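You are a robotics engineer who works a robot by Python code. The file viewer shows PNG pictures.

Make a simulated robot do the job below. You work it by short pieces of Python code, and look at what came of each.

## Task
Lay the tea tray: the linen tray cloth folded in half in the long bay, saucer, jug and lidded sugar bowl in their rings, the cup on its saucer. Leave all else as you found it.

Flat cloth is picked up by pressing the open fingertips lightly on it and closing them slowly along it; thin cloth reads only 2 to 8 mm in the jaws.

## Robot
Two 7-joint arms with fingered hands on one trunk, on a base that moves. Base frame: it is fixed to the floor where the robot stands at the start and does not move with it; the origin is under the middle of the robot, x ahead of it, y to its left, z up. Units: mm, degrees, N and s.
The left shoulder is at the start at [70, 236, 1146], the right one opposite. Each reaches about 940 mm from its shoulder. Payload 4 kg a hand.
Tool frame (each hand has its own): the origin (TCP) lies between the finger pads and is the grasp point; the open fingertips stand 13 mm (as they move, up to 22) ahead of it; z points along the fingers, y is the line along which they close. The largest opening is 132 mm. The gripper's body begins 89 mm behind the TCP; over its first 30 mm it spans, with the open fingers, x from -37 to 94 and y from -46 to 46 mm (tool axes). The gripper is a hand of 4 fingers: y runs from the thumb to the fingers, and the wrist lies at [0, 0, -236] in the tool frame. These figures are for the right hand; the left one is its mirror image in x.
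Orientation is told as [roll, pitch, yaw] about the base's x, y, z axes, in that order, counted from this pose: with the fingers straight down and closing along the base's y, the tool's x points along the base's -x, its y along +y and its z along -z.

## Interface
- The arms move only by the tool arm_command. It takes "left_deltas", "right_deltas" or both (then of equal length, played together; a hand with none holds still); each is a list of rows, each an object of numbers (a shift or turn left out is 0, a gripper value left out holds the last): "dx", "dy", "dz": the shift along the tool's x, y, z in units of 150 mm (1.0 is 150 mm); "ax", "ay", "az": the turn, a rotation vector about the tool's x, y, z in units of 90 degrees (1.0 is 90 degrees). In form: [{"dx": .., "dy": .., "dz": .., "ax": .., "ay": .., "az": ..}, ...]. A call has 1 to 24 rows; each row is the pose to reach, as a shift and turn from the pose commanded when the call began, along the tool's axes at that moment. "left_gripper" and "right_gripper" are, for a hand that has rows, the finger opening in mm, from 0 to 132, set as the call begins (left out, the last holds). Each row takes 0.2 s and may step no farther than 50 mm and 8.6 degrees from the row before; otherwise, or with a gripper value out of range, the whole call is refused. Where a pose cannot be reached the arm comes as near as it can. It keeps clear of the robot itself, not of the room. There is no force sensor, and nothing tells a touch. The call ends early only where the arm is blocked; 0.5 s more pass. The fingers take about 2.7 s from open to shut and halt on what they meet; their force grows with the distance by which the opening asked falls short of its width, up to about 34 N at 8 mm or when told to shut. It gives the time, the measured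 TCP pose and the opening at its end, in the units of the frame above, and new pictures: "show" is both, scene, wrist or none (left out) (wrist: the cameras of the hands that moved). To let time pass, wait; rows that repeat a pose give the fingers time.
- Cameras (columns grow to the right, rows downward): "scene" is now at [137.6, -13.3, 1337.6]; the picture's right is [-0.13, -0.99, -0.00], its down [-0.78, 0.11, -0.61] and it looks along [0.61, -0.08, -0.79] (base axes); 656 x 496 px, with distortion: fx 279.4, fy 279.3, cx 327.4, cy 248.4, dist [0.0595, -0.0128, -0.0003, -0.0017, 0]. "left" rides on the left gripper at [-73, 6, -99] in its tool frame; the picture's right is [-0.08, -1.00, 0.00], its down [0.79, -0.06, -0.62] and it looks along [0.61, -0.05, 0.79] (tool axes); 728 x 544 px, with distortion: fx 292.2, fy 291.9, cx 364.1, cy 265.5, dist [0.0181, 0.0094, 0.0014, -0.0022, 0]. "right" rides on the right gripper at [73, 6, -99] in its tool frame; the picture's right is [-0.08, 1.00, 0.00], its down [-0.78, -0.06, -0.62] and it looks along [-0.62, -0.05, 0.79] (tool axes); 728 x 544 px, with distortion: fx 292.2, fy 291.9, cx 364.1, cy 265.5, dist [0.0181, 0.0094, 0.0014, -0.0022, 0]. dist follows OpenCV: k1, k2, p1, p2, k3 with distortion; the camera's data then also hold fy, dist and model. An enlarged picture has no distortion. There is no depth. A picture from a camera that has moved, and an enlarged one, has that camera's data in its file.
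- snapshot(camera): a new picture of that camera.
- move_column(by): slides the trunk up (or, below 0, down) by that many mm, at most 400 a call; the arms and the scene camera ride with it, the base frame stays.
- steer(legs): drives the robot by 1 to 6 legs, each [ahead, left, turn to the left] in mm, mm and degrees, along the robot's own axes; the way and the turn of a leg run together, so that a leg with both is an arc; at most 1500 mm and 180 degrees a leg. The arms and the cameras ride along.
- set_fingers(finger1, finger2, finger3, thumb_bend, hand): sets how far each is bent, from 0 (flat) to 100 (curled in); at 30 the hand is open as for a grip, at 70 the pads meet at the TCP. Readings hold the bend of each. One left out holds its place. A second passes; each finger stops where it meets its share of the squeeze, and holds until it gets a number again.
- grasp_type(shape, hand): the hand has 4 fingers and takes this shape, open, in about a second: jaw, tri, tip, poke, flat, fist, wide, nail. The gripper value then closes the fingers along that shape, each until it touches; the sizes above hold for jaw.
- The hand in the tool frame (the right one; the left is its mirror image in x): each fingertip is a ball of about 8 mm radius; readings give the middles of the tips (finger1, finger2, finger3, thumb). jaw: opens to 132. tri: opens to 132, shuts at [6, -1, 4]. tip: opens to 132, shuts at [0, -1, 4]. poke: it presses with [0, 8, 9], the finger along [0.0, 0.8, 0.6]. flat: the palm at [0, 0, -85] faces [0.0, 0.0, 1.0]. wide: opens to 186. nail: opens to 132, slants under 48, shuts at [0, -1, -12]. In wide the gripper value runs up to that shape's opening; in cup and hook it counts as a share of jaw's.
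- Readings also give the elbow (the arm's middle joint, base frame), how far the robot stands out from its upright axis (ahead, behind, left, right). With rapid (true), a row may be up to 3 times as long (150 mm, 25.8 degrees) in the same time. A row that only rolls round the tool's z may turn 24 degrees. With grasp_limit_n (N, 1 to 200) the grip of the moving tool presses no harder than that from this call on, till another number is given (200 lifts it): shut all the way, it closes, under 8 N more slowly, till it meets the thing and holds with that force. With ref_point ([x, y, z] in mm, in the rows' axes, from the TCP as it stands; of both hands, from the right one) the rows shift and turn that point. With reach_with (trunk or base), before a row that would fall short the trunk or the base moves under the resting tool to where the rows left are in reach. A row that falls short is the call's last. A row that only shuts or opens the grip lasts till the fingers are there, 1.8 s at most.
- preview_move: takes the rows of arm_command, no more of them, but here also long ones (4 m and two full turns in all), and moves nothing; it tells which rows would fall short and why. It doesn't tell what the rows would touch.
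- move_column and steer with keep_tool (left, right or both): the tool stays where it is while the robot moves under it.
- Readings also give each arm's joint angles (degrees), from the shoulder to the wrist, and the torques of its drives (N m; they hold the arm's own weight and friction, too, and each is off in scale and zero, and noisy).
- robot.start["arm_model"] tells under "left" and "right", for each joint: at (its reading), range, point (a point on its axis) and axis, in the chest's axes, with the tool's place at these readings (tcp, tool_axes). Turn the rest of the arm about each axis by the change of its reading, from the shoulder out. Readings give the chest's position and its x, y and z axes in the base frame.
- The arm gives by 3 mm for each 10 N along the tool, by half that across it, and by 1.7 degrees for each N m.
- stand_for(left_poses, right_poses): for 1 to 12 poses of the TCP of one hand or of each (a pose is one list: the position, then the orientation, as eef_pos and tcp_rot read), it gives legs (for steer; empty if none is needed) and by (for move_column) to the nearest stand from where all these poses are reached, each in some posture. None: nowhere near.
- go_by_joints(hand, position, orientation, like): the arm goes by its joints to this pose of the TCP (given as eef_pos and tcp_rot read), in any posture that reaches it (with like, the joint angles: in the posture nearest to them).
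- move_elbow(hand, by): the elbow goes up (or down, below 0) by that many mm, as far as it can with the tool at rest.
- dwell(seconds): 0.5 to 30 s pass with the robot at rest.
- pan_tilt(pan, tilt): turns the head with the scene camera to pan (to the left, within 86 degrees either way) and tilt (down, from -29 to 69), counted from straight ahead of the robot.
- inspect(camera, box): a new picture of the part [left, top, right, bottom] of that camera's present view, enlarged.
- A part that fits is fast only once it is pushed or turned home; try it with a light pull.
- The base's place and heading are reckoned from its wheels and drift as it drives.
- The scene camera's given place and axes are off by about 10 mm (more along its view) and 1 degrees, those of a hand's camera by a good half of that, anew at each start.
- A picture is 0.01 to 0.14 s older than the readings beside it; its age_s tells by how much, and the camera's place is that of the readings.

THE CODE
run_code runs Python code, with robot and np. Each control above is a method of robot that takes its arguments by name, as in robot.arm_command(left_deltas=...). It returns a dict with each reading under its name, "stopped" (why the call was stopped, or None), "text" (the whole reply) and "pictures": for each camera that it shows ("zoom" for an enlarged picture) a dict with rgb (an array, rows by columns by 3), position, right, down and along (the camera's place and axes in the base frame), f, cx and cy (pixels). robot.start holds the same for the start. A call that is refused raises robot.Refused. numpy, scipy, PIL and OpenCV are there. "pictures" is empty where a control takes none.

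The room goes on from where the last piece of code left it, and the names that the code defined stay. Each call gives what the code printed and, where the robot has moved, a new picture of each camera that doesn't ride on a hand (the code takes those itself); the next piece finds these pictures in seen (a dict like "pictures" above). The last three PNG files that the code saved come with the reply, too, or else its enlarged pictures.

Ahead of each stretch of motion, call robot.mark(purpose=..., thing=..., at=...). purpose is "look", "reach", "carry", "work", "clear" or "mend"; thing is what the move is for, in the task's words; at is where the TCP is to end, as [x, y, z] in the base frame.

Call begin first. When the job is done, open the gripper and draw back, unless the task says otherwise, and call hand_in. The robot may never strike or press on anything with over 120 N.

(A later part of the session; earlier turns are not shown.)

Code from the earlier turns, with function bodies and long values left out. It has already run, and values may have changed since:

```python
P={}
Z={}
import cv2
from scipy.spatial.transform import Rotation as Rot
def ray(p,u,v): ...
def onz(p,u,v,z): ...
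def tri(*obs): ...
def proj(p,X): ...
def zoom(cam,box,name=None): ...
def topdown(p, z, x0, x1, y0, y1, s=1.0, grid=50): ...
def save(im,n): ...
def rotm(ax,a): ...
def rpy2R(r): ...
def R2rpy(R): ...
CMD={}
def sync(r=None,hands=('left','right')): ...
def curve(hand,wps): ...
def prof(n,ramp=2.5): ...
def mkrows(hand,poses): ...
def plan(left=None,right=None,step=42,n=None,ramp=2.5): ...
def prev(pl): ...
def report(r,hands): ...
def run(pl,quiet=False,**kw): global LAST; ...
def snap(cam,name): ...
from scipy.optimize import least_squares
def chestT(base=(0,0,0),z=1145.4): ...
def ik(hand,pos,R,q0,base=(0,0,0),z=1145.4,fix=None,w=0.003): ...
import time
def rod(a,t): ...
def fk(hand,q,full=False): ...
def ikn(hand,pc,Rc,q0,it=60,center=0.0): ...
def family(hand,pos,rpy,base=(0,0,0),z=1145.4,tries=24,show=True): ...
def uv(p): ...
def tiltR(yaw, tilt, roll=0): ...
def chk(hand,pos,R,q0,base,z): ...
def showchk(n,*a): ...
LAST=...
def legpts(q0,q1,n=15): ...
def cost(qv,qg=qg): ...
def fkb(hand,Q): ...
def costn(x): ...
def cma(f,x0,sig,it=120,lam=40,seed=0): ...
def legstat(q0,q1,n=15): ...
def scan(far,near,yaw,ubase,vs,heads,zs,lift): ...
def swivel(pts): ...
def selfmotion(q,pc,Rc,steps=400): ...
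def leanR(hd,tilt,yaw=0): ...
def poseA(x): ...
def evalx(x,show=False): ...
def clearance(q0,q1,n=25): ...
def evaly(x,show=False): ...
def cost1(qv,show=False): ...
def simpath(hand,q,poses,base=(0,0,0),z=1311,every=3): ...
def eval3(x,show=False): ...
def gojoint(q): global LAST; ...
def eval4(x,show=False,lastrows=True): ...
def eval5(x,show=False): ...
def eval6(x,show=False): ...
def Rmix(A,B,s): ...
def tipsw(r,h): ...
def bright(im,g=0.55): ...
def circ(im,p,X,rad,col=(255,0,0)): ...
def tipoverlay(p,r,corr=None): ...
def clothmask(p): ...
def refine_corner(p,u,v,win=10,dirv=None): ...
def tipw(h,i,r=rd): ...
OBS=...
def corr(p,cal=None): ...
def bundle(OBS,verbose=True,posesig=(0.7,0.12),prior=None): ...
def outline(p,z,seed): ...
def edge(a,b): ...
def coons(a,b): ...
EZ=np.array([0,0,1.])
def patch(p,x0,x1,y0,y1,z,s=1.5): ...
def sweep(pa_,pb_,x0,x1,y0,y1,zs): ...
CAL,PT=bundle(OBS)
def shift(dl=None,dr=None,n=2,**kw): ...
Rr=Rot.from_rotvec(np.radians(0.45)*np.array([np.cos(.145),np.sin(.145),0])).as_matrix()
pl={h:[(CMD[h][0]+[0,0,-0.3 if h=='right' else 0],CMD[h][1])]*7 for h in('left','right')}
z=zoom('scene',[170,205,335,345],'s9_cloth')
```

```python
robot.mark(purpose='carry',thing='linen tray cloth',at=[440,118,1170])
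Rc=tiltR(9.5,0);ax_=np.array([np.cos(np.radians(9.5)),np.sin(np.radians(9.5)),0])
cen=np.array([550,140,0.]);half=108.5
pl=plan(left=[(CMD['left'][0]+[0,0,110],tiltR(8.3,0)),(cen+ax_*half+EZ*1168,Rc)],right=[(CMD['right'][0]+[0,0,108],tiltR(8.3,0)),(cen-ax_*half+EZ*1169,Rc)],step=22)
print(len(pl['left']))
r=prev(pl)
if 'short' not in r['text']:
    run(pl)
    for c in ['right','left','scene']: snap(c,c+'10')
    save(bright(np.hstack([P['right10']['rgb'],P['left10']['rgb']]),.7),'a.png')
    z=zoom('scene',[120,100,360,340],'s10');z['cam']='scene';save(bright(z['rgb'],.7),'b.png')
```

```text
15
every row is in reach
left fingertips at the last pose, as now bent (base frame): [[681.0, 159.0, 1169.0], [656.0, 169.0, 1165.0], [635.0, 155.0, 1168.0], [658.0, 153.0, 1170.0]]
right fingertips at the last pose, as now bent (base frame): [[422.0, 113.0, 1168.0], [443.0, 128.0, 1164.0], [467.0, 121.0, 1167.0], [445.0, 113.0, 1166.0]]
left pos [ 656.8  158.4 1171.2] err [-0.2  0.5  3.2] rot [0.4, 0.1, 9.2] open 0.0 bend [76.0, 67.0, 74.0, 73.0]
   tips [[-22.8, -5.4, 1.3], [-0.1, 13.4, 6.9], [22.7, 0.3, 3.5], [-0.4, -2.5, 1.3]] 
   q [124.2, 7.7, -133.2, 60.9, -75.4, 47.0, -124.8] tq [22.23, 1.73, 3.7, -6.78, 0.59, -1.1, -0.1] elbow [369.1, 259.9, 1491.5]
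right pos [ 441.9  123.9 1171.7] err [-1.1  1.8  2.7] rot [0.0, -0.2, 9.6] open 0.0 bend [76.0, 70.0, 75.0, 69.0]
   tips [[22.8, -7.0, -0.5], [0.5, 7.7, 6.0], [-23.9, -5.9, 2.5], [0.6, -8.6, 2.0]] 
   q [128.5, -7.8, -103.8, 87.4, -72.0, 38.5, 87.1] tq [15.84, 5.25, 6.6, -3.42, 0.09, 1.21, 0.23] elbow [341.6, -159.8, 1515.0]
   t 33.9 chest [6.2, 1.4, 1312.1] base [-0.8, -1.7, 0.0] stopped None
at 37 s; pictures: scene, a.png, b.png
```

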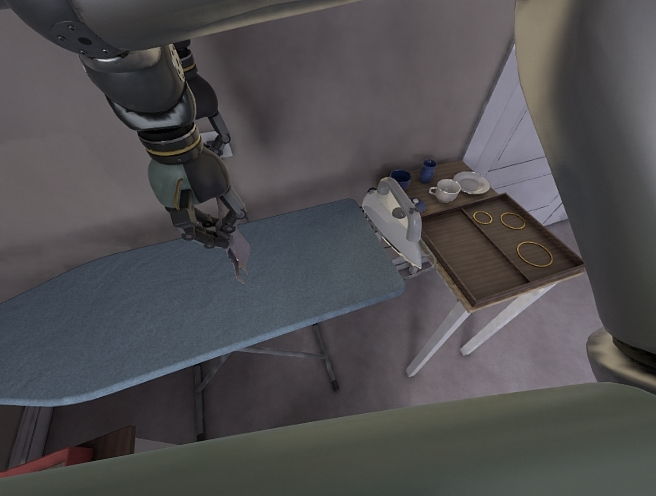

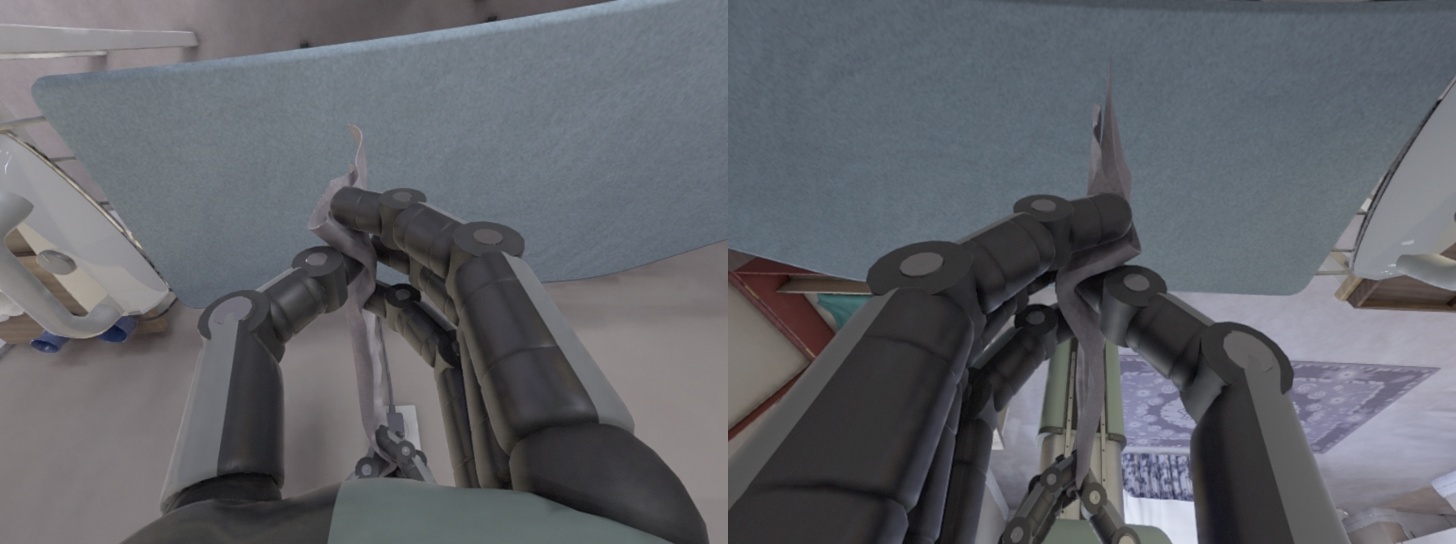

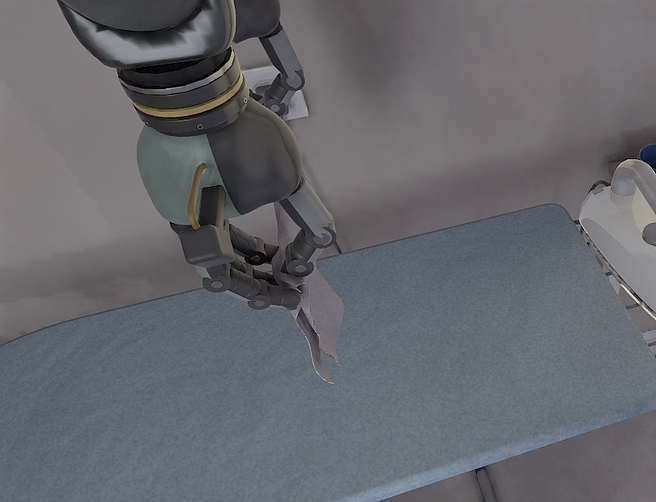

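```python
def zz_(cam,box,name):
    z=zoom(cam,box,name);z['cam']=cam;z['rd']=LAST;return z
a=zz_('right',[290,105,420,225],'r10');b=zz_('left',[310,40,450,230],'l10');c=zz_('scene',[205,225,275,295],'s10b')
save(bright(a['rgb'],.7),'a.png');save(bright(b['rgb'],.7),'b.png');save(bright(c['rgb'],.7),'c.png')
```

```text
at 37 s; pictures: a.png, b.png, c.png
```

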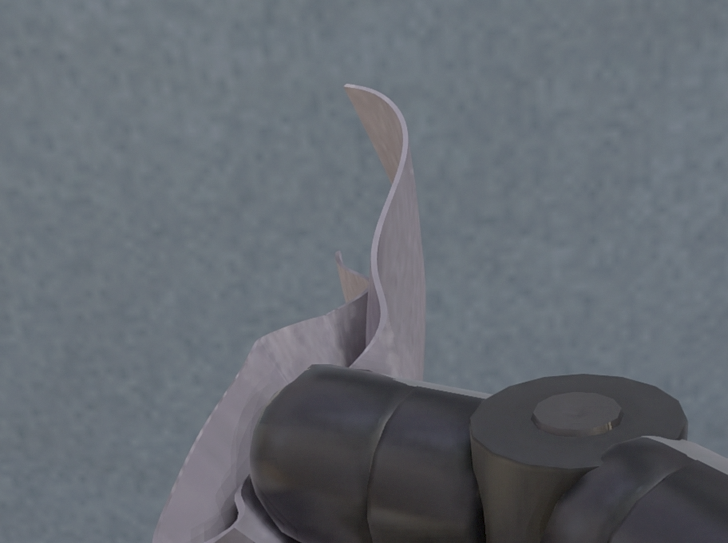

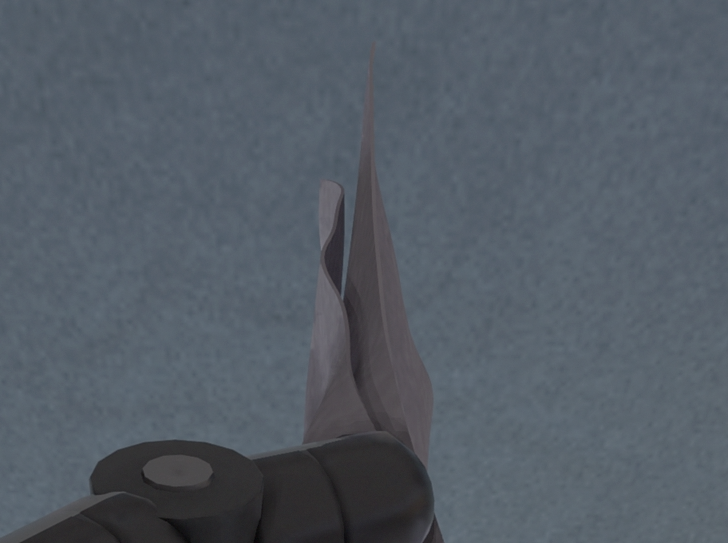

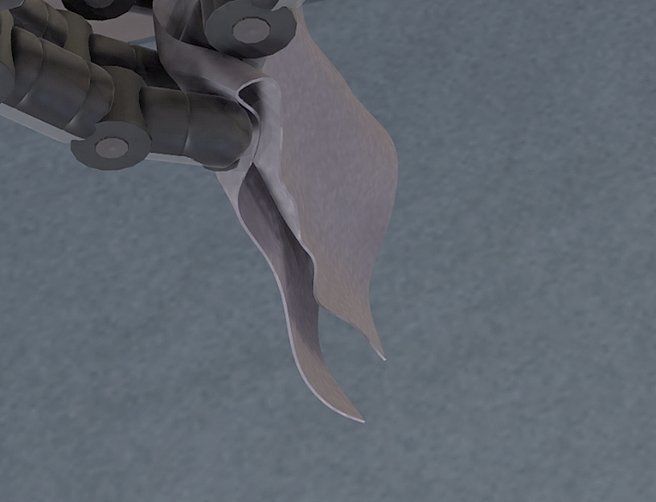

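```python
for n,a,b in [('near left',(345,86),(364,421)),('near right',(338,252),(385,360))]:
    X,e=tri((corr(Z['r10']),*a),(corr(Z['s10b']),*b));print(n,X,e,'along',round(float((X-cen)@ax_),1),'below tcp',round(1171.5-X[2],1))
for n,a in [('far left',(328,181)),('far right',(373,40))]:
    for z in (1035,1045,1055):
        X=onz(corr(Z['l10']),*a,z);print(n,X,round(float((X-cen)@ax_),1))
zt=830
for k,pts in [('r3_tray',{'fr':(107,41),'fl':(85,492),'nr':(474,38),'div far':(114,259),'div near':(459,279)}),('r_tray',{'nr':(65,206),'nl':(641,82),'fr':(243,447),'fl':(646,391),'div far':(427,407),'div near':(333,158)})]:
    for n,a in pts.items():
        X=onz(corr(Z[k]),*a,zt if n[0]!='d' else 824);print(k,n,X,uv(X))
```

```text
near left [ 420.5  106.8 1046.6] [1.1, 1.1] along -133.2 below tcp 124.9
near right [ 453.4  107.  1026.3] [1.1, 1.1] along -100.8 below tcp 145.2
far left [ 689.1  162.6 1035. ] 141.0
far left [ 690.7  163.  1045. ] 142.6
far left [ 692.3  163.5 1055. ] 144.2
far right [ 717.2  159.8 1035. ] 168.2
far right [ 717.5  160.4 1045. ] 168.5
far right [ 717.8  161.  1055. ] 168.9
r3_tray fr [ 818.3 -748.   830. ] [ 655.8 -893.9]
r3_tray fl [ 741.6 -385.6  830. ] [ 651.6 -523.5]
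r3_tray nr [ 492.4 -815.   830. ] [ 323.1 -895.6]
r3_tray div far [ 771.8 -572.3  824. ] [ 644.7 -712.5]
r3_tray div near [ 464.8 -638.8  824. ] [ 330.7 -717.5]
r_tray nr [ 493.1 -818.4  830. ] [ 323.2 -899.1]
r_tray nl [ 418.9 -454.4  830. ] [ 321.8 -527.7]
r_tray fr [ 817.8 -749.6  830. ] [ 655.1 -895.3]
r_tray fl [ 746.3 -386.8  830. ] [ 656.1 -525.5]
r_tray div far [ 769.4 -574.6  824. ] [ 641.9 -714.3]
r_tray div near [ 468.9 -636.8  824. ] [ 335.  -716.4]
at 37 s; pictures: none, as the robot has not moved
```

```python
robot.mark(purpose='carry',thing='linen tray cloth',at=[527,-421,1170])
before=LAST
LAST=robot.steer(legs=[[85,-548,0]]);sync();report(LAST,['left','right'])
for c in ['right','left','scene']: snap(c,c+'11')
save(bright(np.hstack([P['right11']['rgb'],P['left11']['rgb']]),.7),'a.png')
```

```text
left pos [ 742.1 -384.6 1170.7] err [0. 0. 0.] rot [0.4, 0.1, 9.8] open 0.0 bend [76.0, 67.0, 74.0, 73.0]
   tips [[-22.8, -5.4, 1.3], [-0.1, 12.0, 7.5], [22.7, 0.3, 3.5], [-0.4, -2.5, 1.3]] 
   q [124.2, 7.7, -133.2, 60.9, -75.3, 47.0, -124.7] tq [22.33, 1.26, 3.57, -7.01, 0.62, -1.02, -0.08] elbow [456.8, -285.0, 1492.0]
right pos [ 528.5 -422.7 1171.4] err [0. 0. 0.] rot [0.0, -0.1, 10.2] open 0.0 bend [76.0, 70.0, 75.0, 69.0]
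   tips [[22.8, -7.0, -0.5], [0.5, 7.7, 6.0], [-23.9, -5.9, 2.5], [0.6, -8.6, 2.0]] 
   q [128.5, -7.8, -103.8, 87.5, -71.9, 38.5, 87.2] tq [16.37, 5.81, 6.87, -3.82, 0.07, 1.21, 0.19] elbow [431.9, -705.9, 1519.1]
   t 40.5 chest [94.4, -549.3, 1312.1] base [85.7, -547.2, 0.5] stopped None
at 42 s; pictures: scene, a.png
```

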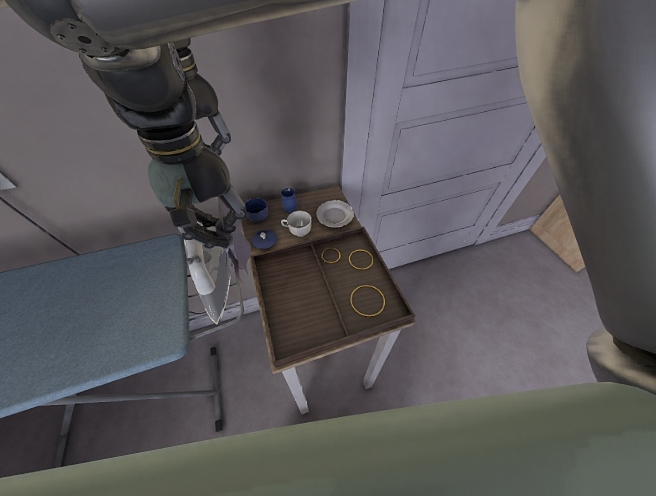

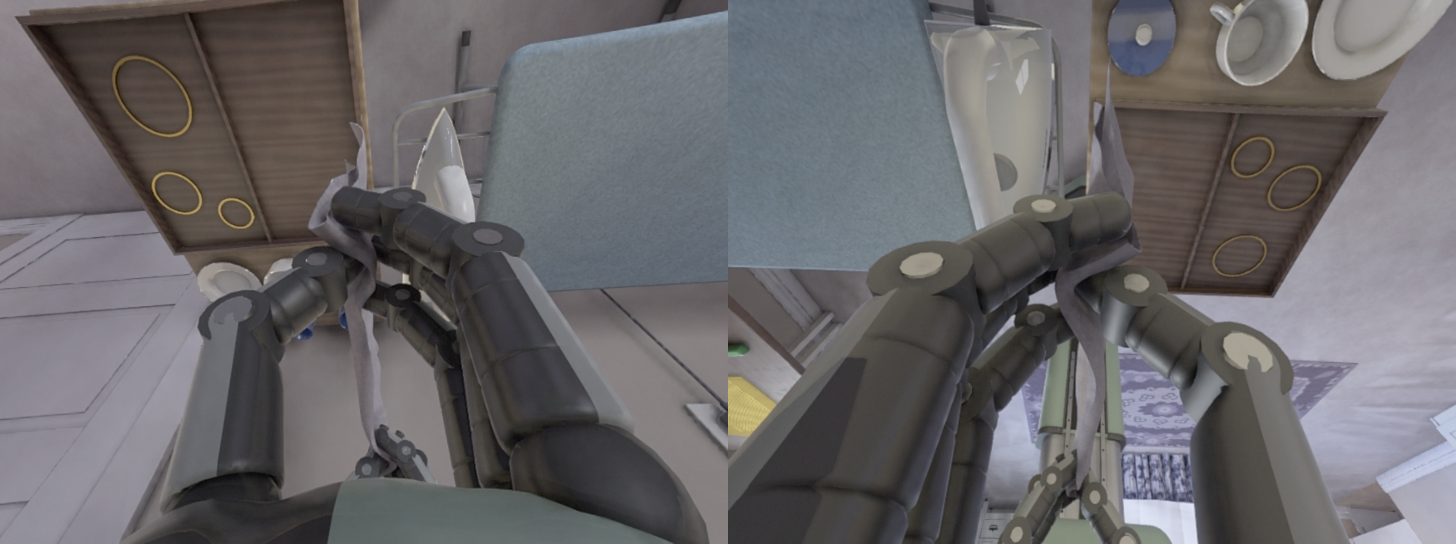

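```python
a=zz_('right',[10,0,380,275],'r11');b=zz_('left',[350,85,670,310],'l11');c=zz_('scene',[240,215,425,375],'s11')
zz_('scene',[235,175,365,270],'s11_items');zz_('left',[365,0,728,130],'l11_items');zz_('left',[480,100,680,300],'l11_rings');zz_('right',[90,40,290,250],'r11_rings');zz_('scene',[305,235,400,325],'s11_rings')
save(bright(a['rgb'],.7),'a.png');save(bright(b['rgb'],.7),'b.png');save(bright(c['rgb'],.7),'c.png')
```

```text
at 42 s; pictures: a.png, b.png, c.png
```

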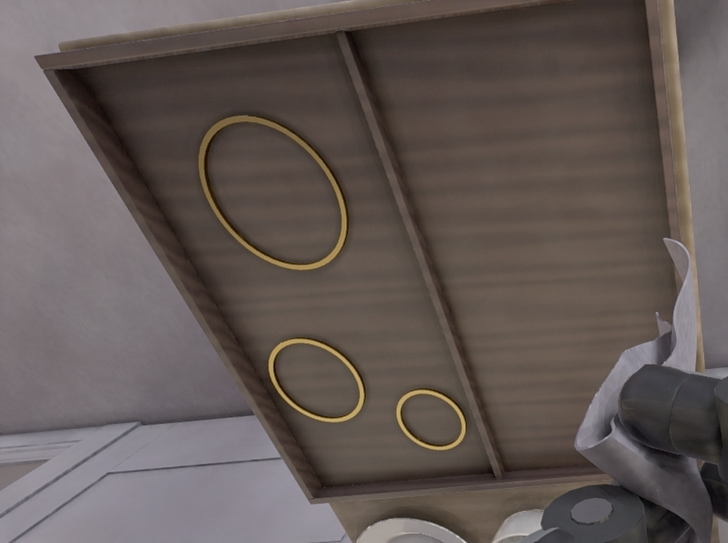

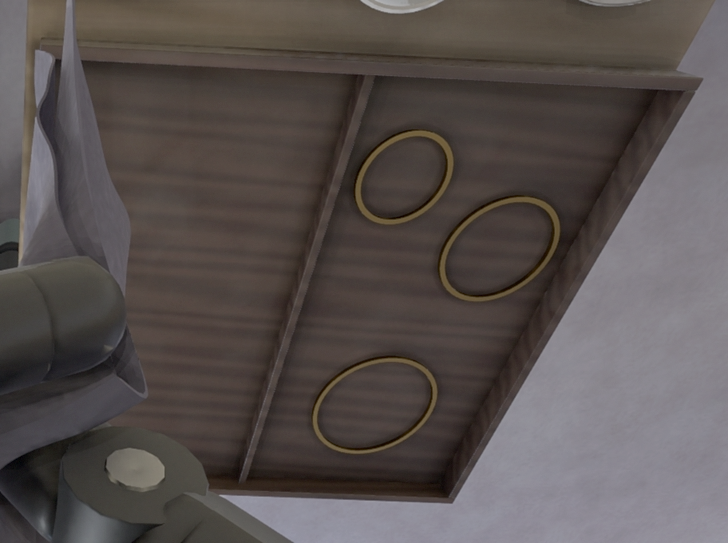

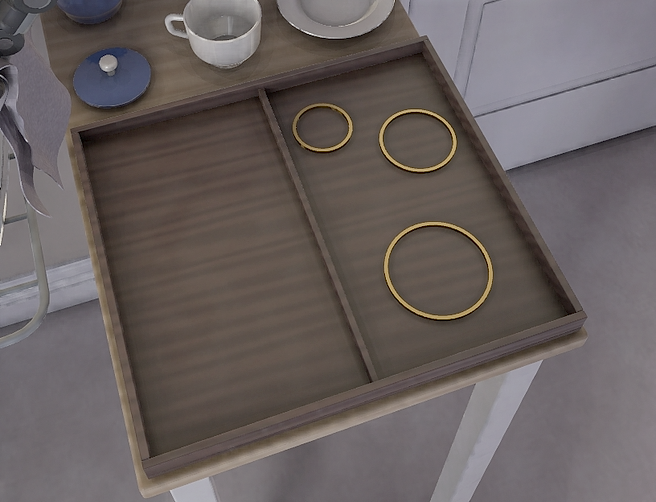

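```python
def fitcircle(xy):
    A=np.c_[2*xy,np.ones(len(xy))];s=np.linalg.lstsq(A,(xy**2).sum(1),rcond=None)[0];return s[:2],np.sqrt(s[2]+s[0]**2+s[1]**2)
def rays(p,uvs):
    uvs=np.array(uvs,float)
    if p.get('dist') is not None:
        K=np.array([[p['f'],0,p['cx']],[0,p['fy'],p['cy']],[0,0,1.]]);xy=cv2.undistortPoints(uvs[:,None],K,np.array(p['dist'],float))[:,0]
    else: xy=(uvs-[p['cx'],p['cy']])/p['f']
    return np.outer(xy[:,0],p['right'])+np.outer(xy[:,1],p['down'])+p['along']
def onzs(p,uvs,z):
    d=rays(p,uvs);o=np.array(p['position']);return o+d*((z-o[2])/d[:,2:3])
def ringobs(p,c,r,z):
    q=corr(p);im=p['rgb'].astype(float);yel=(im[...,0]+im[...,1])/2-im[...,2]
    vs,us=np.nonzero(yel>25);X=onzs(q,np.c_[us,vs],z)[:,:2];w=yel[vs,us]
    for tol in(14,8,5,4):
        k=np.abs(np.linalg.norm(X-c,axis=1)-r)<tol
        if k.sum()<30: return None
        k&=w>0.6*np.percentile(w[k],90)
        # even weight round the ring
        ang=np.arctan2(*(X[k]-c).T[::-1]);b=((ang+np.pi)/(2*np.pi)*36).astype(int)%36
        M=np.array([X[k][b==i].mean(0) for i in range(36) if (b==i).sum()>1]);c,r=fitcircle(M)
    return c,r,len(M),proj(q,[*c,z])[0]
OBS=[o for o in OBS if not(isinstance(o[0],str) and o[0] in('big','mid','small'))]
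RG={'big':((558,-709),43),'mid':((697,-718),34),'small':((726,-628),26)}
for k in ['s_tray','r_tray','r3_tray','r1_tray','s2_tray','r11_rings','l11_rings','s11_rings']:
    for n,(c,r) in RG.items():
        o=ringobs(Z[k],np.array(c,float),r,814)
        if o and o[2]>=34:
            print(k,n,o[0],round(o[1],1),o[2]);OBS.append((n,Z[k],o[3][0],o[3][1],max(0.6,Z[k]['f']/1200)))
for n,l in {'tnr':[('r11',35,56),('l11',452,502),('s11',586,317)],'tfr':[('r11',312,503),('l11',703,79),('s11',426,35)],'tfl':[('l11',40,42),('s11',70,129)],'tnl':[('s11',144,474),('s_tray',298,440),('r_tray',641,82)],
            'divf':[('r11',500,477),('l11',368,76),('s11',262,89)],'knob':[('s11',108,62)]}.items():
    for k,u,v in l: OBS.append((n,Z[k],u,v,max(1.5,Z[k]['f']/450)))
def standof(p):
    b=p['rd']['robot x, y, heading'] if 'rd' in p else [0,0,0]
    return 0 if abs(b[1])<50 else (1 if abs(b[2])<5 else 2)
SO={0:np.zeros(3),1:np.zeros(3),2:np.zeros(3)};REF=1
def corr(p,cal=None,so=None):
    c=(cal or CAL)[p['cam']];A=np.stack([p['right'],p['down'],p['along']],1)
    u_,s_,vt=np.linalg.svd(A);A=u_@vt
    pos=np.array(p['position'])+A@c[:3];A2=A@cv2.Rodrigues(np.radians(c[3:6]))[0]
    s=(so or SO)[standof(p)];Rs=rod(EZ,np.radians(s[2]));piv=np.array([650,-600,0.])
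    q=dict(p);q['position']=Rs@(pos-piv)+piv+[s[0],s[1],0];q['right'],q['down'],q['along']=(Rs@A2).T;return q
def bundle(OBS,verbose=True,posesig=(0.7,0.12)):
    names=sorted({o[0] for o in OBS if isinstance(o[0],str)})
    X0=[tri(*[(corr(o[1]),o[2],o[3]) for o in OBS if isinstance(o[0],str) and o[0]==n])[0] for n in names]
    keyf=lambda p:(p['cam'],)+tuple(np.round(p['position'],1))
    views=sorted({keyf(o[1]) for o in OBS});cams=['left','right','scene'];vi=[views.index(keyf(o[1])) for o in OBS];nv=len(views)
    def unpack(x): return {c:x[6*i:6*i+6] for i,c in enumerate(cams)},{k:x[18+3*k:21+3*k] for k in range(3)},x[27:27+6*nv].reshape(-1,6),x[27+6*nv:].reshape(-1,3)
    zero={k:np.zeros(3) for k in range(3)}
    def res(x):
        cal,so,dv,X=unpack(x);r=[];cache={}
        for (n,p,u,v,s),j in zip(OBS,vi):
            fixed=not isinstance(n,str);own=fixed and np.linalg.norm(n-p['position'])<170
            key=(j,fixed,own)
            if key not in cache:
                q=corr(p,{p['cam']:cal[p['cam']]+(0 if own else dv[j])},zero if fixed else so);cache[key]={k:q[k] for k in('position','right','down','along')}
            r.append((proj({**p,**cache[key]},n if fixed else X[names.index(n)])[0]-[u,v])/s)
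        for c in cams: r.append(cal[c]/(np.array([8,8,14,1,1,1.]) if c=='scene' else np.array([5,5,9,.7,.7,.7])))
        for k in range(3): r.append(so[k]/(np.array([.01,.01,.001]) if k==REF else np.array([15,15,1.5])))
        r.append((dv/np.array([posesig[0]]*3+[posesig[1]]*3)).ravel())
        return np.concatenate(r)
    x0=np.r_[np.concatenate([CAL[c] for c in cams]),np.concatenate([SO[k]*(k!=REF) for k in range(3)]),np.zeros(6*nv),np.ravel(X0)]
    s=least_squares(res,x0,loss='soft_l1',f_scale=2,max_nfev=10,x_scale='jac');cal,so,dv,X=unpack(s.x)
    sd=np.sqrt(np.diag(np.linalg.inv(s.jac.T@s.jac)));SX=unpack(sd)[3]
    if verbose:
        for i,c in enumerate(cams): print(c,np.round(cal[c],2).tolist(),'sd',np.round(sd[6*i:6*i+6],2).tolist())
        print({k:np.round(v,2).tolist() for k,v in so.items()})
        for n,x,e in zip(names,X,SX): print(n,x,e,'uv',uv(x))
        rr=res(s.x)[:2*len(OBS)].reshape(-1,2);print('rms',np.sqrt((rr**2).mean()))
        for o,e in zip(OBS,rr):
            if np.abs(e).max()>2: print('  big',o[0],o[1]['cam'],o[2:4],e)
    return cal,so,dict(zip(names,X))
t=time.time();CAL,SO,PT=bundle(OBS);print(time.time()-t)
```

```text
s_tray big [ 560.8 -709.7] 46.1 36
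s_tray small [ 728.2 -629. ] 28.0 36
r_tray big [ 560.5 -710.3] 45.8 36
r_tray mid [ 700.3 -720.4] 35.9 34
r_tray small [ 727.3 -630.1] 27.8 36
r3_tray mid [ 699.2 -716.3] 35.7 36
r3_tray small [ 726.1 -626.3] 27.7 36
r1_tray big [ 560.6 -710. ] 45.8 36
r1_tray mid [ 700.5 -720.1] 35.9 36
r1_tray small [ 727.6 -629.7] 27.9 36
s2_tray big [ 560.7 -710.2] 46.0 36
s2_tray mid [ 700.9 -720.2] 36.0 36
s2_tray small [ 728.2 -629.6] 28.0 36
r11_rings big [ 561.7 -712.9] 45.5 36
r11_rings mid [ 700.7 -722.7] 35.7 36
r11_rings small [ 727.7 -633. ] 27.8 36
l11_rings big [ 563.1 -714.9] 45.9 36
l11_rings mid [ 703.  -724.4] 36.0 36
l11_rings small [ 729.8 -633.6] 28.0 36
s11_rings big [ 559.3 -715. ] 45.9 36
s11_rings mid [ 699.2 -724.5] 35.9 36
s11_rings small [ 726.1 -634. ] 27.9 36
left [0.76, -4.91, 15.15, 0.09, 0.13, -0.1] sd [0.75, 0.6, 0.93, 0.18, 0.17, 0.17]
right [-4.64, 2.86, -4.34, -0.09, 0.02, -0.33] sd [0.62, 0.59, 0.91, 0.12, 0.12, 0.13]
scene [5.4, 7.6, -18.42, 0.23, -0.27, 0.07] sd [2.27, 2.18, 1.4, 0.18, 0.17, 0.11]
{0: [-0.89, -4.73, 0.21], 1: [0.0, 0.0, -0.0], 2: [-0.0, -0.0, -0.0]}
big [ 561.7 -714.   811.8] [1.4 1.3 1.9] uv [ 410.9 -810.2]
cfl [681.  303.6 885.1] [3.5 1.9 1.6] uv [727.3 164.3]
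cfr [739.6   8.4 881.2] [2.7 1.6 1.1] uv [ 726.9 -136.7]
cnl [396.5 262.4 878.9] [3.4 2.3 2.4] uv [440.2 179.7]
cnr [453.8 -34.6 881.1] [2.6 1.8 1. ] uv [ 438.2 -122.9]
divf [ 776.7 -575.4  819.8] [1.5 1.5 2.6] uv [ 648.9 -716.4]
knob [ 822.8 -424.1  830.8] [2.4 1.6 2.2] uv [ 723.7 -577.1]
mid [ 701.5 -723.4  812.1] [1.4 1.3 1.9] uv [ 546.1 -846.8]
small [ 728.4 -632.8  812.1] [1.3 1.2 1.8] uv [ 590.3 -763.3]
tabfr [1076.5 -707.3  799.9] [4.5 2.4 3.2] uv [ 917.  -904.5]
tfl [ 747.1 -387.6  825.7] [1.4 1.3 1.9] uv [ 656.7 -526.5]
tfr [ 822.9 -754.7  827. ] [1.7 1.5 2.1] uv [ 659.1 -901.3]
tnl [ 418.9 -457.   826.5] [1.9 1.6 2. ] uv [ 321.2 -530.3]
tnr [ 495.8 -824.   826.1] [1.5 1.7 2.3] uv [ 324.7 -905.1]
rms 0.5484779292622043
  big tnl scene (144, 474) [-0.6 -3.1]
12.418985366821289
at 42 s; pictures: none, as the robot has not moved
```

```python
TH=np.radians(11.95);U=np.array([np.cos(TH),np.sin(TH),0]);V=np.array([-np.sin(TH),np.cos(TH),0])
def W(u,v,z): return U*u+V*v+EZ*z
def uvmap(p,z,u0,u1,v0,v1,s=1.5,grid=20,g=0.7):
    us=np.arange(u1,u0,-1/s);vs=np.arange(v1,v0,-1/s);VV,UU=np.meshgrid(vs,us)
    pts=np.outer(UU.ravel(),U)+np.outer(VV.ravel(),V)+EZ*z
    px=proj(p,pts).astype(np.float32);px[(pts-p['position'])@p['along']<1]=-1000
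    im=bright(cv2.remap(np.ascontiguousarray(p['rgb']),px[:,0].reshape(UU.shape),px[:,1].reshape(UU.shape),cv2.INTER_CUBIC),g)
    if grid:
        ov=im.copy()
        for x in np.arange(np.ceil(u0/grid)*grid,u1,grid):
            r=int(round((u1-x)*s));cv2.line(ov,(0,r),(im.shape[1],r),(0,255,255),1)
            for I in(im,ov): cv2.putText(I,str(int(x)),(2,r-2),0,0.35,(0,255,255),1)
        for i,y in enumerate(np.arange(np.ceil(v0/grid)*grid,v1,grid)):
            c=int(round((v1-y)*s));cv2.line(ov,(c,0),(c,im.shape[0]),(0,255,255),1)
            for I in(im,ov): cv2.putText(I,str(int(-y)),(c+1,10+10*(i%2)),0,0.35,(0,255,255),1)
        im=cv2.addWeighted(im,0.8,ov,0.2,0)
    return im
for n in ['tfl','tfr','tnl','tnr','divf','big','mid','small','knob']: print(n,uv(PT[n]))
def hp(im): 
    im=im.astype(np.float32).mean(2);return cv2.GaussianBlur(im,(0,0),1.5)-cv2.GaussianBlur(im,(0,0),9)
for a,b,box in [('l11','r11',(380,620,-700,-620)),('l11','s11',(380,620,-700,-620)),('l11_items','s11_items',(675,700,-780,-640))]:
    sc_=[]
    for z in range(792,813):
        A=hp(uvmap(corr(Z[a]),z,*box,2,0)).mean(1);B=hp(uvmap(corr(Z[b]),z,*box,2,0)).mean(1)
        sc_.append(round(float(np.corrcoef(A,B)[0,1]),2))
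    print(a,b,dict(zip(range(792,813),sc_)))
save(np.hstack([uvmap(corr(Z['s11']),826.5,300,680,-930,-510,1.8),uvmap(corr(Z['r11']),820,300,680,-930,-510,1.8)]),'a.png')
```

```text
tfl [ 650.7 -533.9]
tfr [ 648.8 -908.7]
tnl [ 315.2 -533.9]
tnr [ 314.4 -908.8]
divf [ 640.8 -723.8]
big [ 401.6 -814.9]
mid [ 536.5 -852.9]
small [ 581.6 -769.9]
knob [ 717.1 -585.2]
l11 r11 {792: 0.26, 793: 0.16, 794: 0.03, 795: -0.12, 796: -0.28, 797: -0.45, 798: -0.59, 799: -0.69, 800: -0.72, 801: -0.67, 802: -0.52, 803: -0.3, 804: -0.03, 805: 0.27, 806: 0.56, 807: 0.79, 808: 0.93, 809: 0.95, 810: 0.83, 811: 0.6, 812: 0.3}
l11 s11 {792: 0.29, 793: 0.35, 794: 0.37, 795: 0.34, 796: 0.25, 797: 0.1, 798: -0.11, 799: -0.35, 800: -0.57, 801: -0.72, 802: -0.71, 803: -0.54, 804: -0.22, 805: 0.2, 806: 0.61, 807: 0.9, 808: 0.98, 809: 0.81, 810: 0.45, 811: 0.02, 812: -0.38}
l11_items s11_items {792: -0.05, 793: 0.13, 794: 0.13, 795: 0.19, 796: 0.25, 797: 0.31, 798: 0.4, 799: 0.46, 800: 0.43, 801: 0.3, 802: 0.14, 803: -0.04, 804: -0.2, 805: -0.31, 806: -0.32, 807: -0.25, 808: -0.14, 809: 0.01, 810: 0.14, 811: 0.25, 812: 0.34}
at 42 s; pictures: a.png
```

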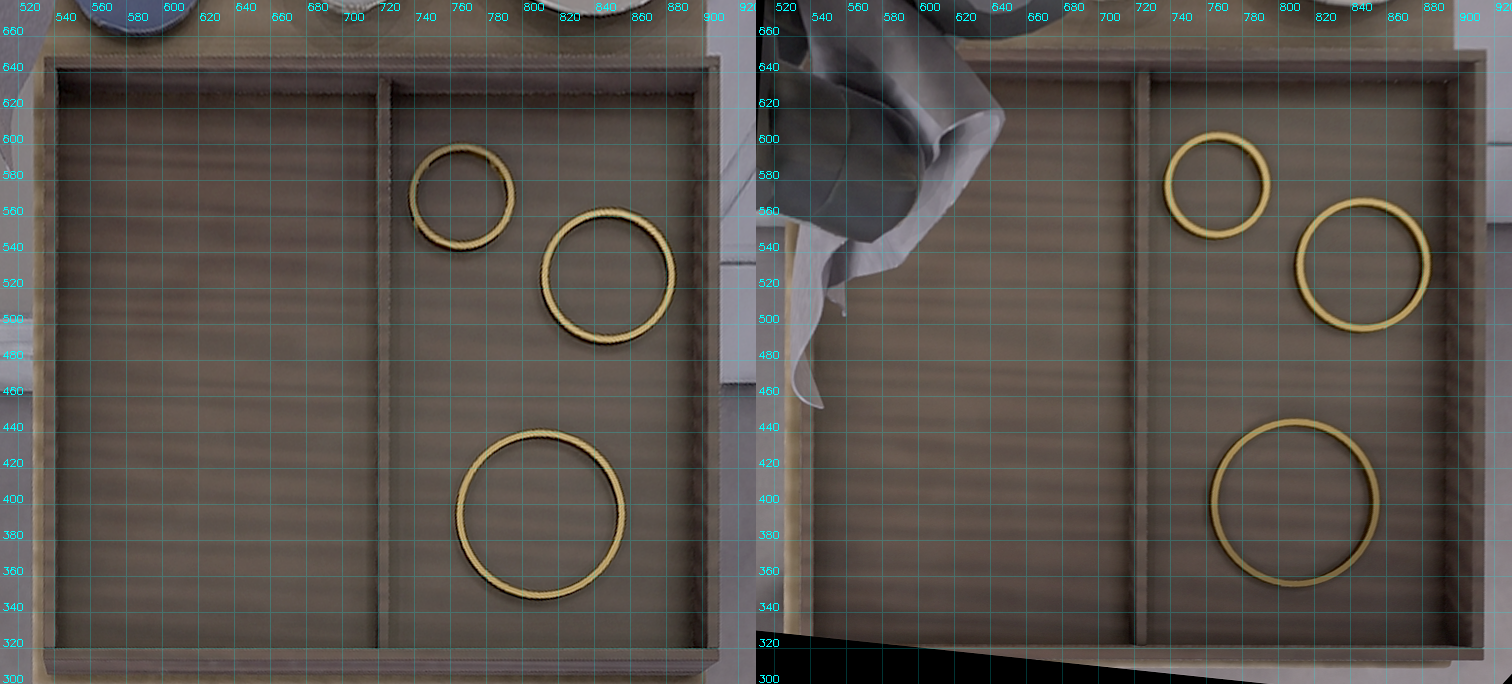

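```python
for n,a,b in [('button',(399,165),(299,222)),('button2',(377,169),(278,226)),('nose',(408,430),(314,459)),('dial',(319,205),(230,239)),('handle back',(282,68),(185,104))]:
    X,e=tri((corr(Z['s_iron']),*a),(corr(Z['s2_iron']),*b));print(n,X,uv(X),e)
save(np.hstack([uvmap(corr(P['left11']),990,450,760,-620,-340,1.8),uvmap(corr(P['left11']),880,450,760,-620,-340,1.8)]),'a.png')
for h in('left','right'): print(h,uv(CMD[h][0]))
```

```text
button [ 615.2 -316.4 1005.5] [ 536.4 -436.9] [0.1, 0.1]
button2 [ 614.2 -301.9 1004.6] [ 538.4 -422.5] [0.2, 0.2]
nose [ 519.5 -332.1  860. ] [ 439.5 -432.5] [0.3, 0.3]
dial [ 665.3 -295.6  943.6] [ 589.7 -426.9] [0.1, 0.1]
handle back [ 751.7 -278.5 1000.9] [ 677.8 -428.1] [3.6, 3.6]
left [ 646.4 -529.9]
right [ 429.5 -523. ]
at 42 s; pictures: a.png
```

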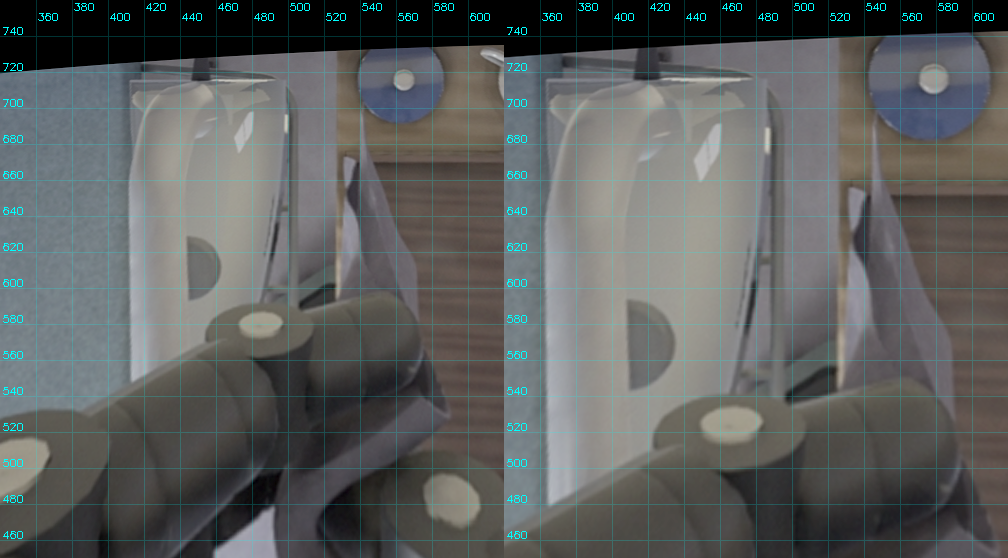

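```python
def tool_of(p,h):
    r=p['rd'];return np.array(r[h+'_eef_pos']),rpy2R(r[h+'_tcp_rot'])
def ontoolx(p,h,u,v,x):
    o,d=ray(corr(p,so={0:np.zeros(3),1:np.zeros(3),2:np.zeros(3)}),u,v);t,R=tool_of(p,h);o=R.T@(o-t);d=R.T@d;return o+d*(x-o[0])/d[0]
print('finger joints shut',ontoolx(P['right11'],'right',487,237,33),ontoolx(P['right11'],'right',403,196,32),'thumb',ontoolx(P['right11'],'right',232,310,11),ontoolx(P['right11'],'right',317,260,10))
print('finger joints open',ontoolx({**P['right0'],'rd':robot.start},'right',622,250,33),ontoolx({**P['right0'],'rd':robot.start},'right',592,191,32),'thumb',ontoolx({**P['right0'],'rd':robot.start},'right',172,329,11),ontoolx({**P['right0'],'rd':robot.start},'right',182,268,10))
robot.mark(purpose='carry',thing='linen tray cloth',at=[float(a) for a in W(362,-673,825)])
Rb=tiltR(10.5,0)
pl=plan(left=[(W(590,-530,1090),Rb),(W(579,-528,982),Rb)],right=[(W(373,-519,1090),Rb),(W(362,-516,982),Rb)],step=24)
print(len(pl['left']))
r=prev(pl)
if 'short' not in r['text']:
    run(pl)
    for c in ['right','left','scene']: snap(c,c+'12')
    save(bright(np.hstack([P['right12']['rgb'],P['left12']['rgb']]),.7),'a.png')
    z=zz_('scene',[200,200,400,390],'s12');save(bright(z['rgb'],.7),'b.png')
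```

```text
finger joints shut [ 33.   27.5 -43.2] [ 32.   10.5 -16. ] thumb [ 11.  -42.5 -41.4] [ 10.  -20.4 -17.5]
finger joints open [ 33.   53.3 -50.6] [ 32.   65.5 -19.8] thumb [ 11.  -59.7 -47.6] [ 10.  -72.6 -17.1]
11
every row is in reach
left fingertips at the last pose, as now bent (base frame): [[700.0, -398.0, 980.0], [674.0, -385.0, 974.0], [654.0, -401.0, 978.0], [677.0, -400.0, 980.0]]
right fingertips at the last pose, as now bent (base frame): [[441.0, -441.0, 980.0], [461.0, -423.0, 974.0], [486.0, -430.0, 978.0], [464.0, -438.0, 978.0]]
left pos [ 676.8 -396.1  980.9] err [ 1.   0.6 -1.1] rot [-0.1, 0.0, 10.6] open 0.0 bend [76.0, 67.0, 74.0, 73.0]
   tips [[-22.8, -5.4, 1.3], [-0.1, 12.0, 7.5], [22.7, 0.3, 3.5], [-0.4, -2.5, 1.3]] 
   q [109.3, 20.4, -125.3, 86.9, -62.5, 19.3, -104.3] tq [22.44, 0.16, 7.2, -3.81, 0.34, -0.76, -0.06] elbow [474.0, -213.1, 1402.7]
right pos [ 464.2 -427.5  982.6] err [3.2 2.4 0.6] rot [-0.1, -0.3, 10.8] open 0.0 bend [76.0, 70.0, 75.0, 69.0]
   tips [[22.8, -7.0, -0.5], [0.5, 7.7, 6.0], [-23.9, -5.9, 2.5], [0.6, -8.6, 2.0]] 
   q [110.7, -10.7, -111.5, 102.3, -61.3, 14.3, 102.7] tq [16.3, 3.29, 7.48, -1.83, 0.38, 0.73, 0.19] elbow [478.1, -685.6, 1418.2]
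   t 44.5 chest [92.4, -548.0, 1311.9] base [85.7, -547.2, 0.5] stopped None
at 45 s; pictures: scene, a.png, b.png
```

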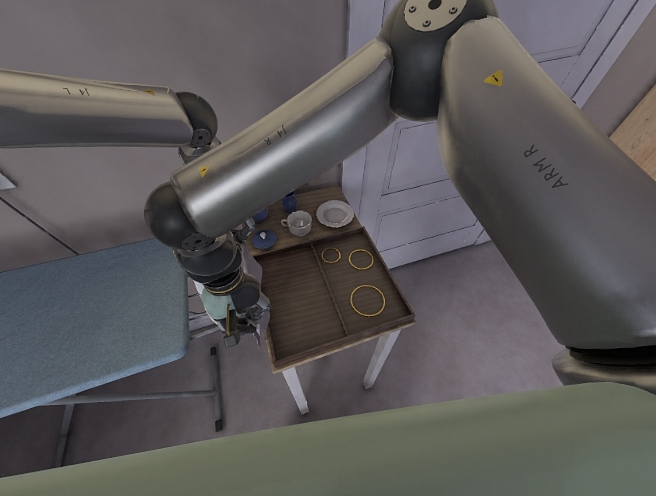

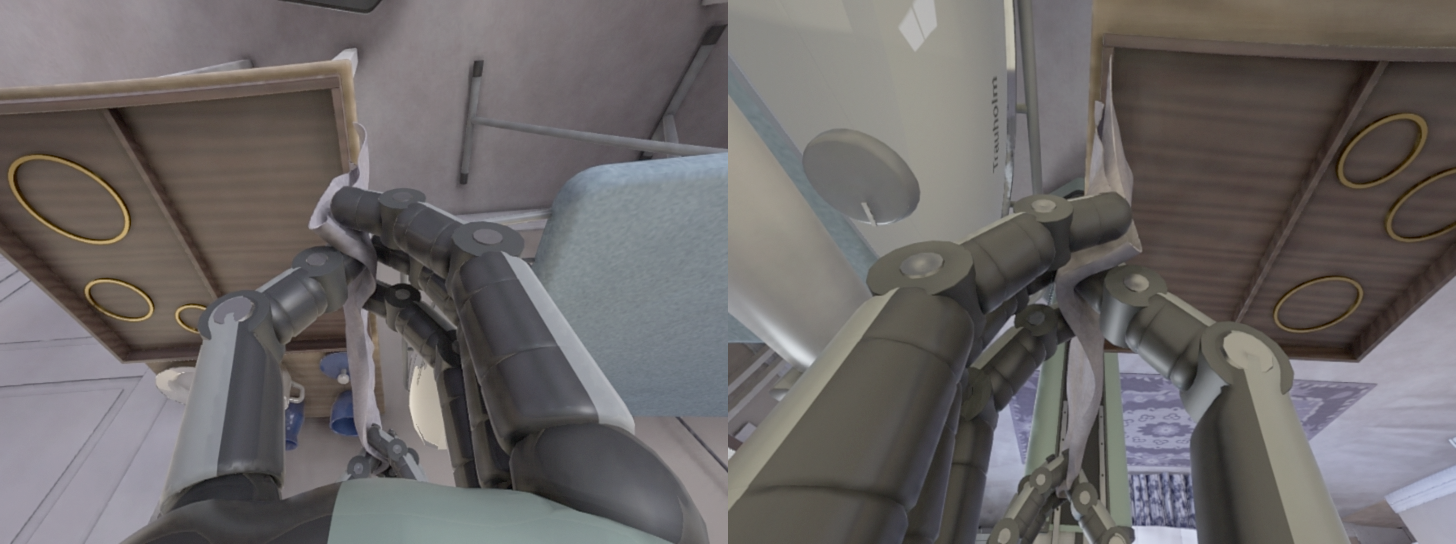

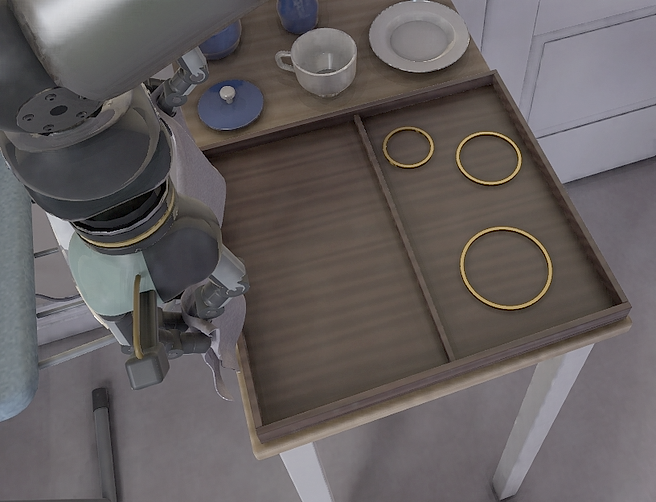

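```python
sync()
Rb=tiltR(12,0)
pl=plan(left=[(W(578,-537,950),Rb),(W(578,-600,890),Rb),(W(578,-667,830),Rb)],right=[(W(362,-531,951),Rb),(W(362,-600,890),Rb),(W(362,-672,830),Rb)],step=13)
print(len(pl['left']))
r=prev(pl)
if 'short' not in r['text']:
    run(pl)
    for c in ['right','left','scene']: snap(c,c+'13')
    save(bright(np.hstack([P['right13']['rgb'],P['left13']['rgb']]),.7),'a.png')
    z=zz_('scene',[200,200,400,390],'s13');save(bright(z['rgb'],.7),'b.png')
    save(np.hstack([uvmap(corr(p),811,300,680,-780,-500,1.8) for p in(z,P['right13'],P['left13'])]),'c.png')
```

```text
20
every row is in reach
left fingertips at the last pose, as now bent (base frame): [[727.0, -534.0, 829.0], [701.0, -522.0, 823.0], [680.0, -538.0, 827.0], [704.0, -536.0, 829.0]]
right fingertips at the last pose, as now bent (base frame): [[469.0, -596.0, 828.0], [489.0, -578.0, 822.0], [514.0, -585.0, 825.0], [492.0, -593.0, 825.0]]
left pos [ 700.8 -534.7  829.2] err [-2.8 -1.8 -0.8] rot [0.2, 0.0, 11.7] open 0.0 bend [76.0, 67.0, 74.0, 73.0]
   tips [[-22.8, -5.4, 1.3], [-0.1, 12.0, 7.5], [22.7, 0.3, 3.5], [-0.4, -2.5, 1.3]] 
   q [87.1, -6.0, -127.5, 51.7, -57.8, 19.3, -104.5] tq [24.32, 0.93, 4.06, -5.02, 0.33, -1.22, -0.04] elbow [499.8, -372.6, 1274.4]
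right pos [ 490.7 -583.6  827.8] err [-2.6 -1.1 -2.2] rot [0.0, 0.3, 11.9] open 0.0 bend [76.0, 70.0, 75.0, 69.0]
   tips [[22.8, -7.0, -0.5], [0.5, 7.7, 6.0], [-23.9, -5.9, 2.5], [0.6, -8.6, 2.0]] 
   q [93.4, 8.8, -127.0, 107.3, -54.1, -6.9, 83.8] tq [16.75, 0.39, 5.86, 2.37, 0.02, 1.07, 0.16] elbow [511.9, -808.1, 1310.1]
   t 49.3 chest [94.1, -549.5, 1310.0] base [85.7, -547.2, 0.5] stopped None
at 49 s; pictures: scene, a.png, b.png, c.png
```

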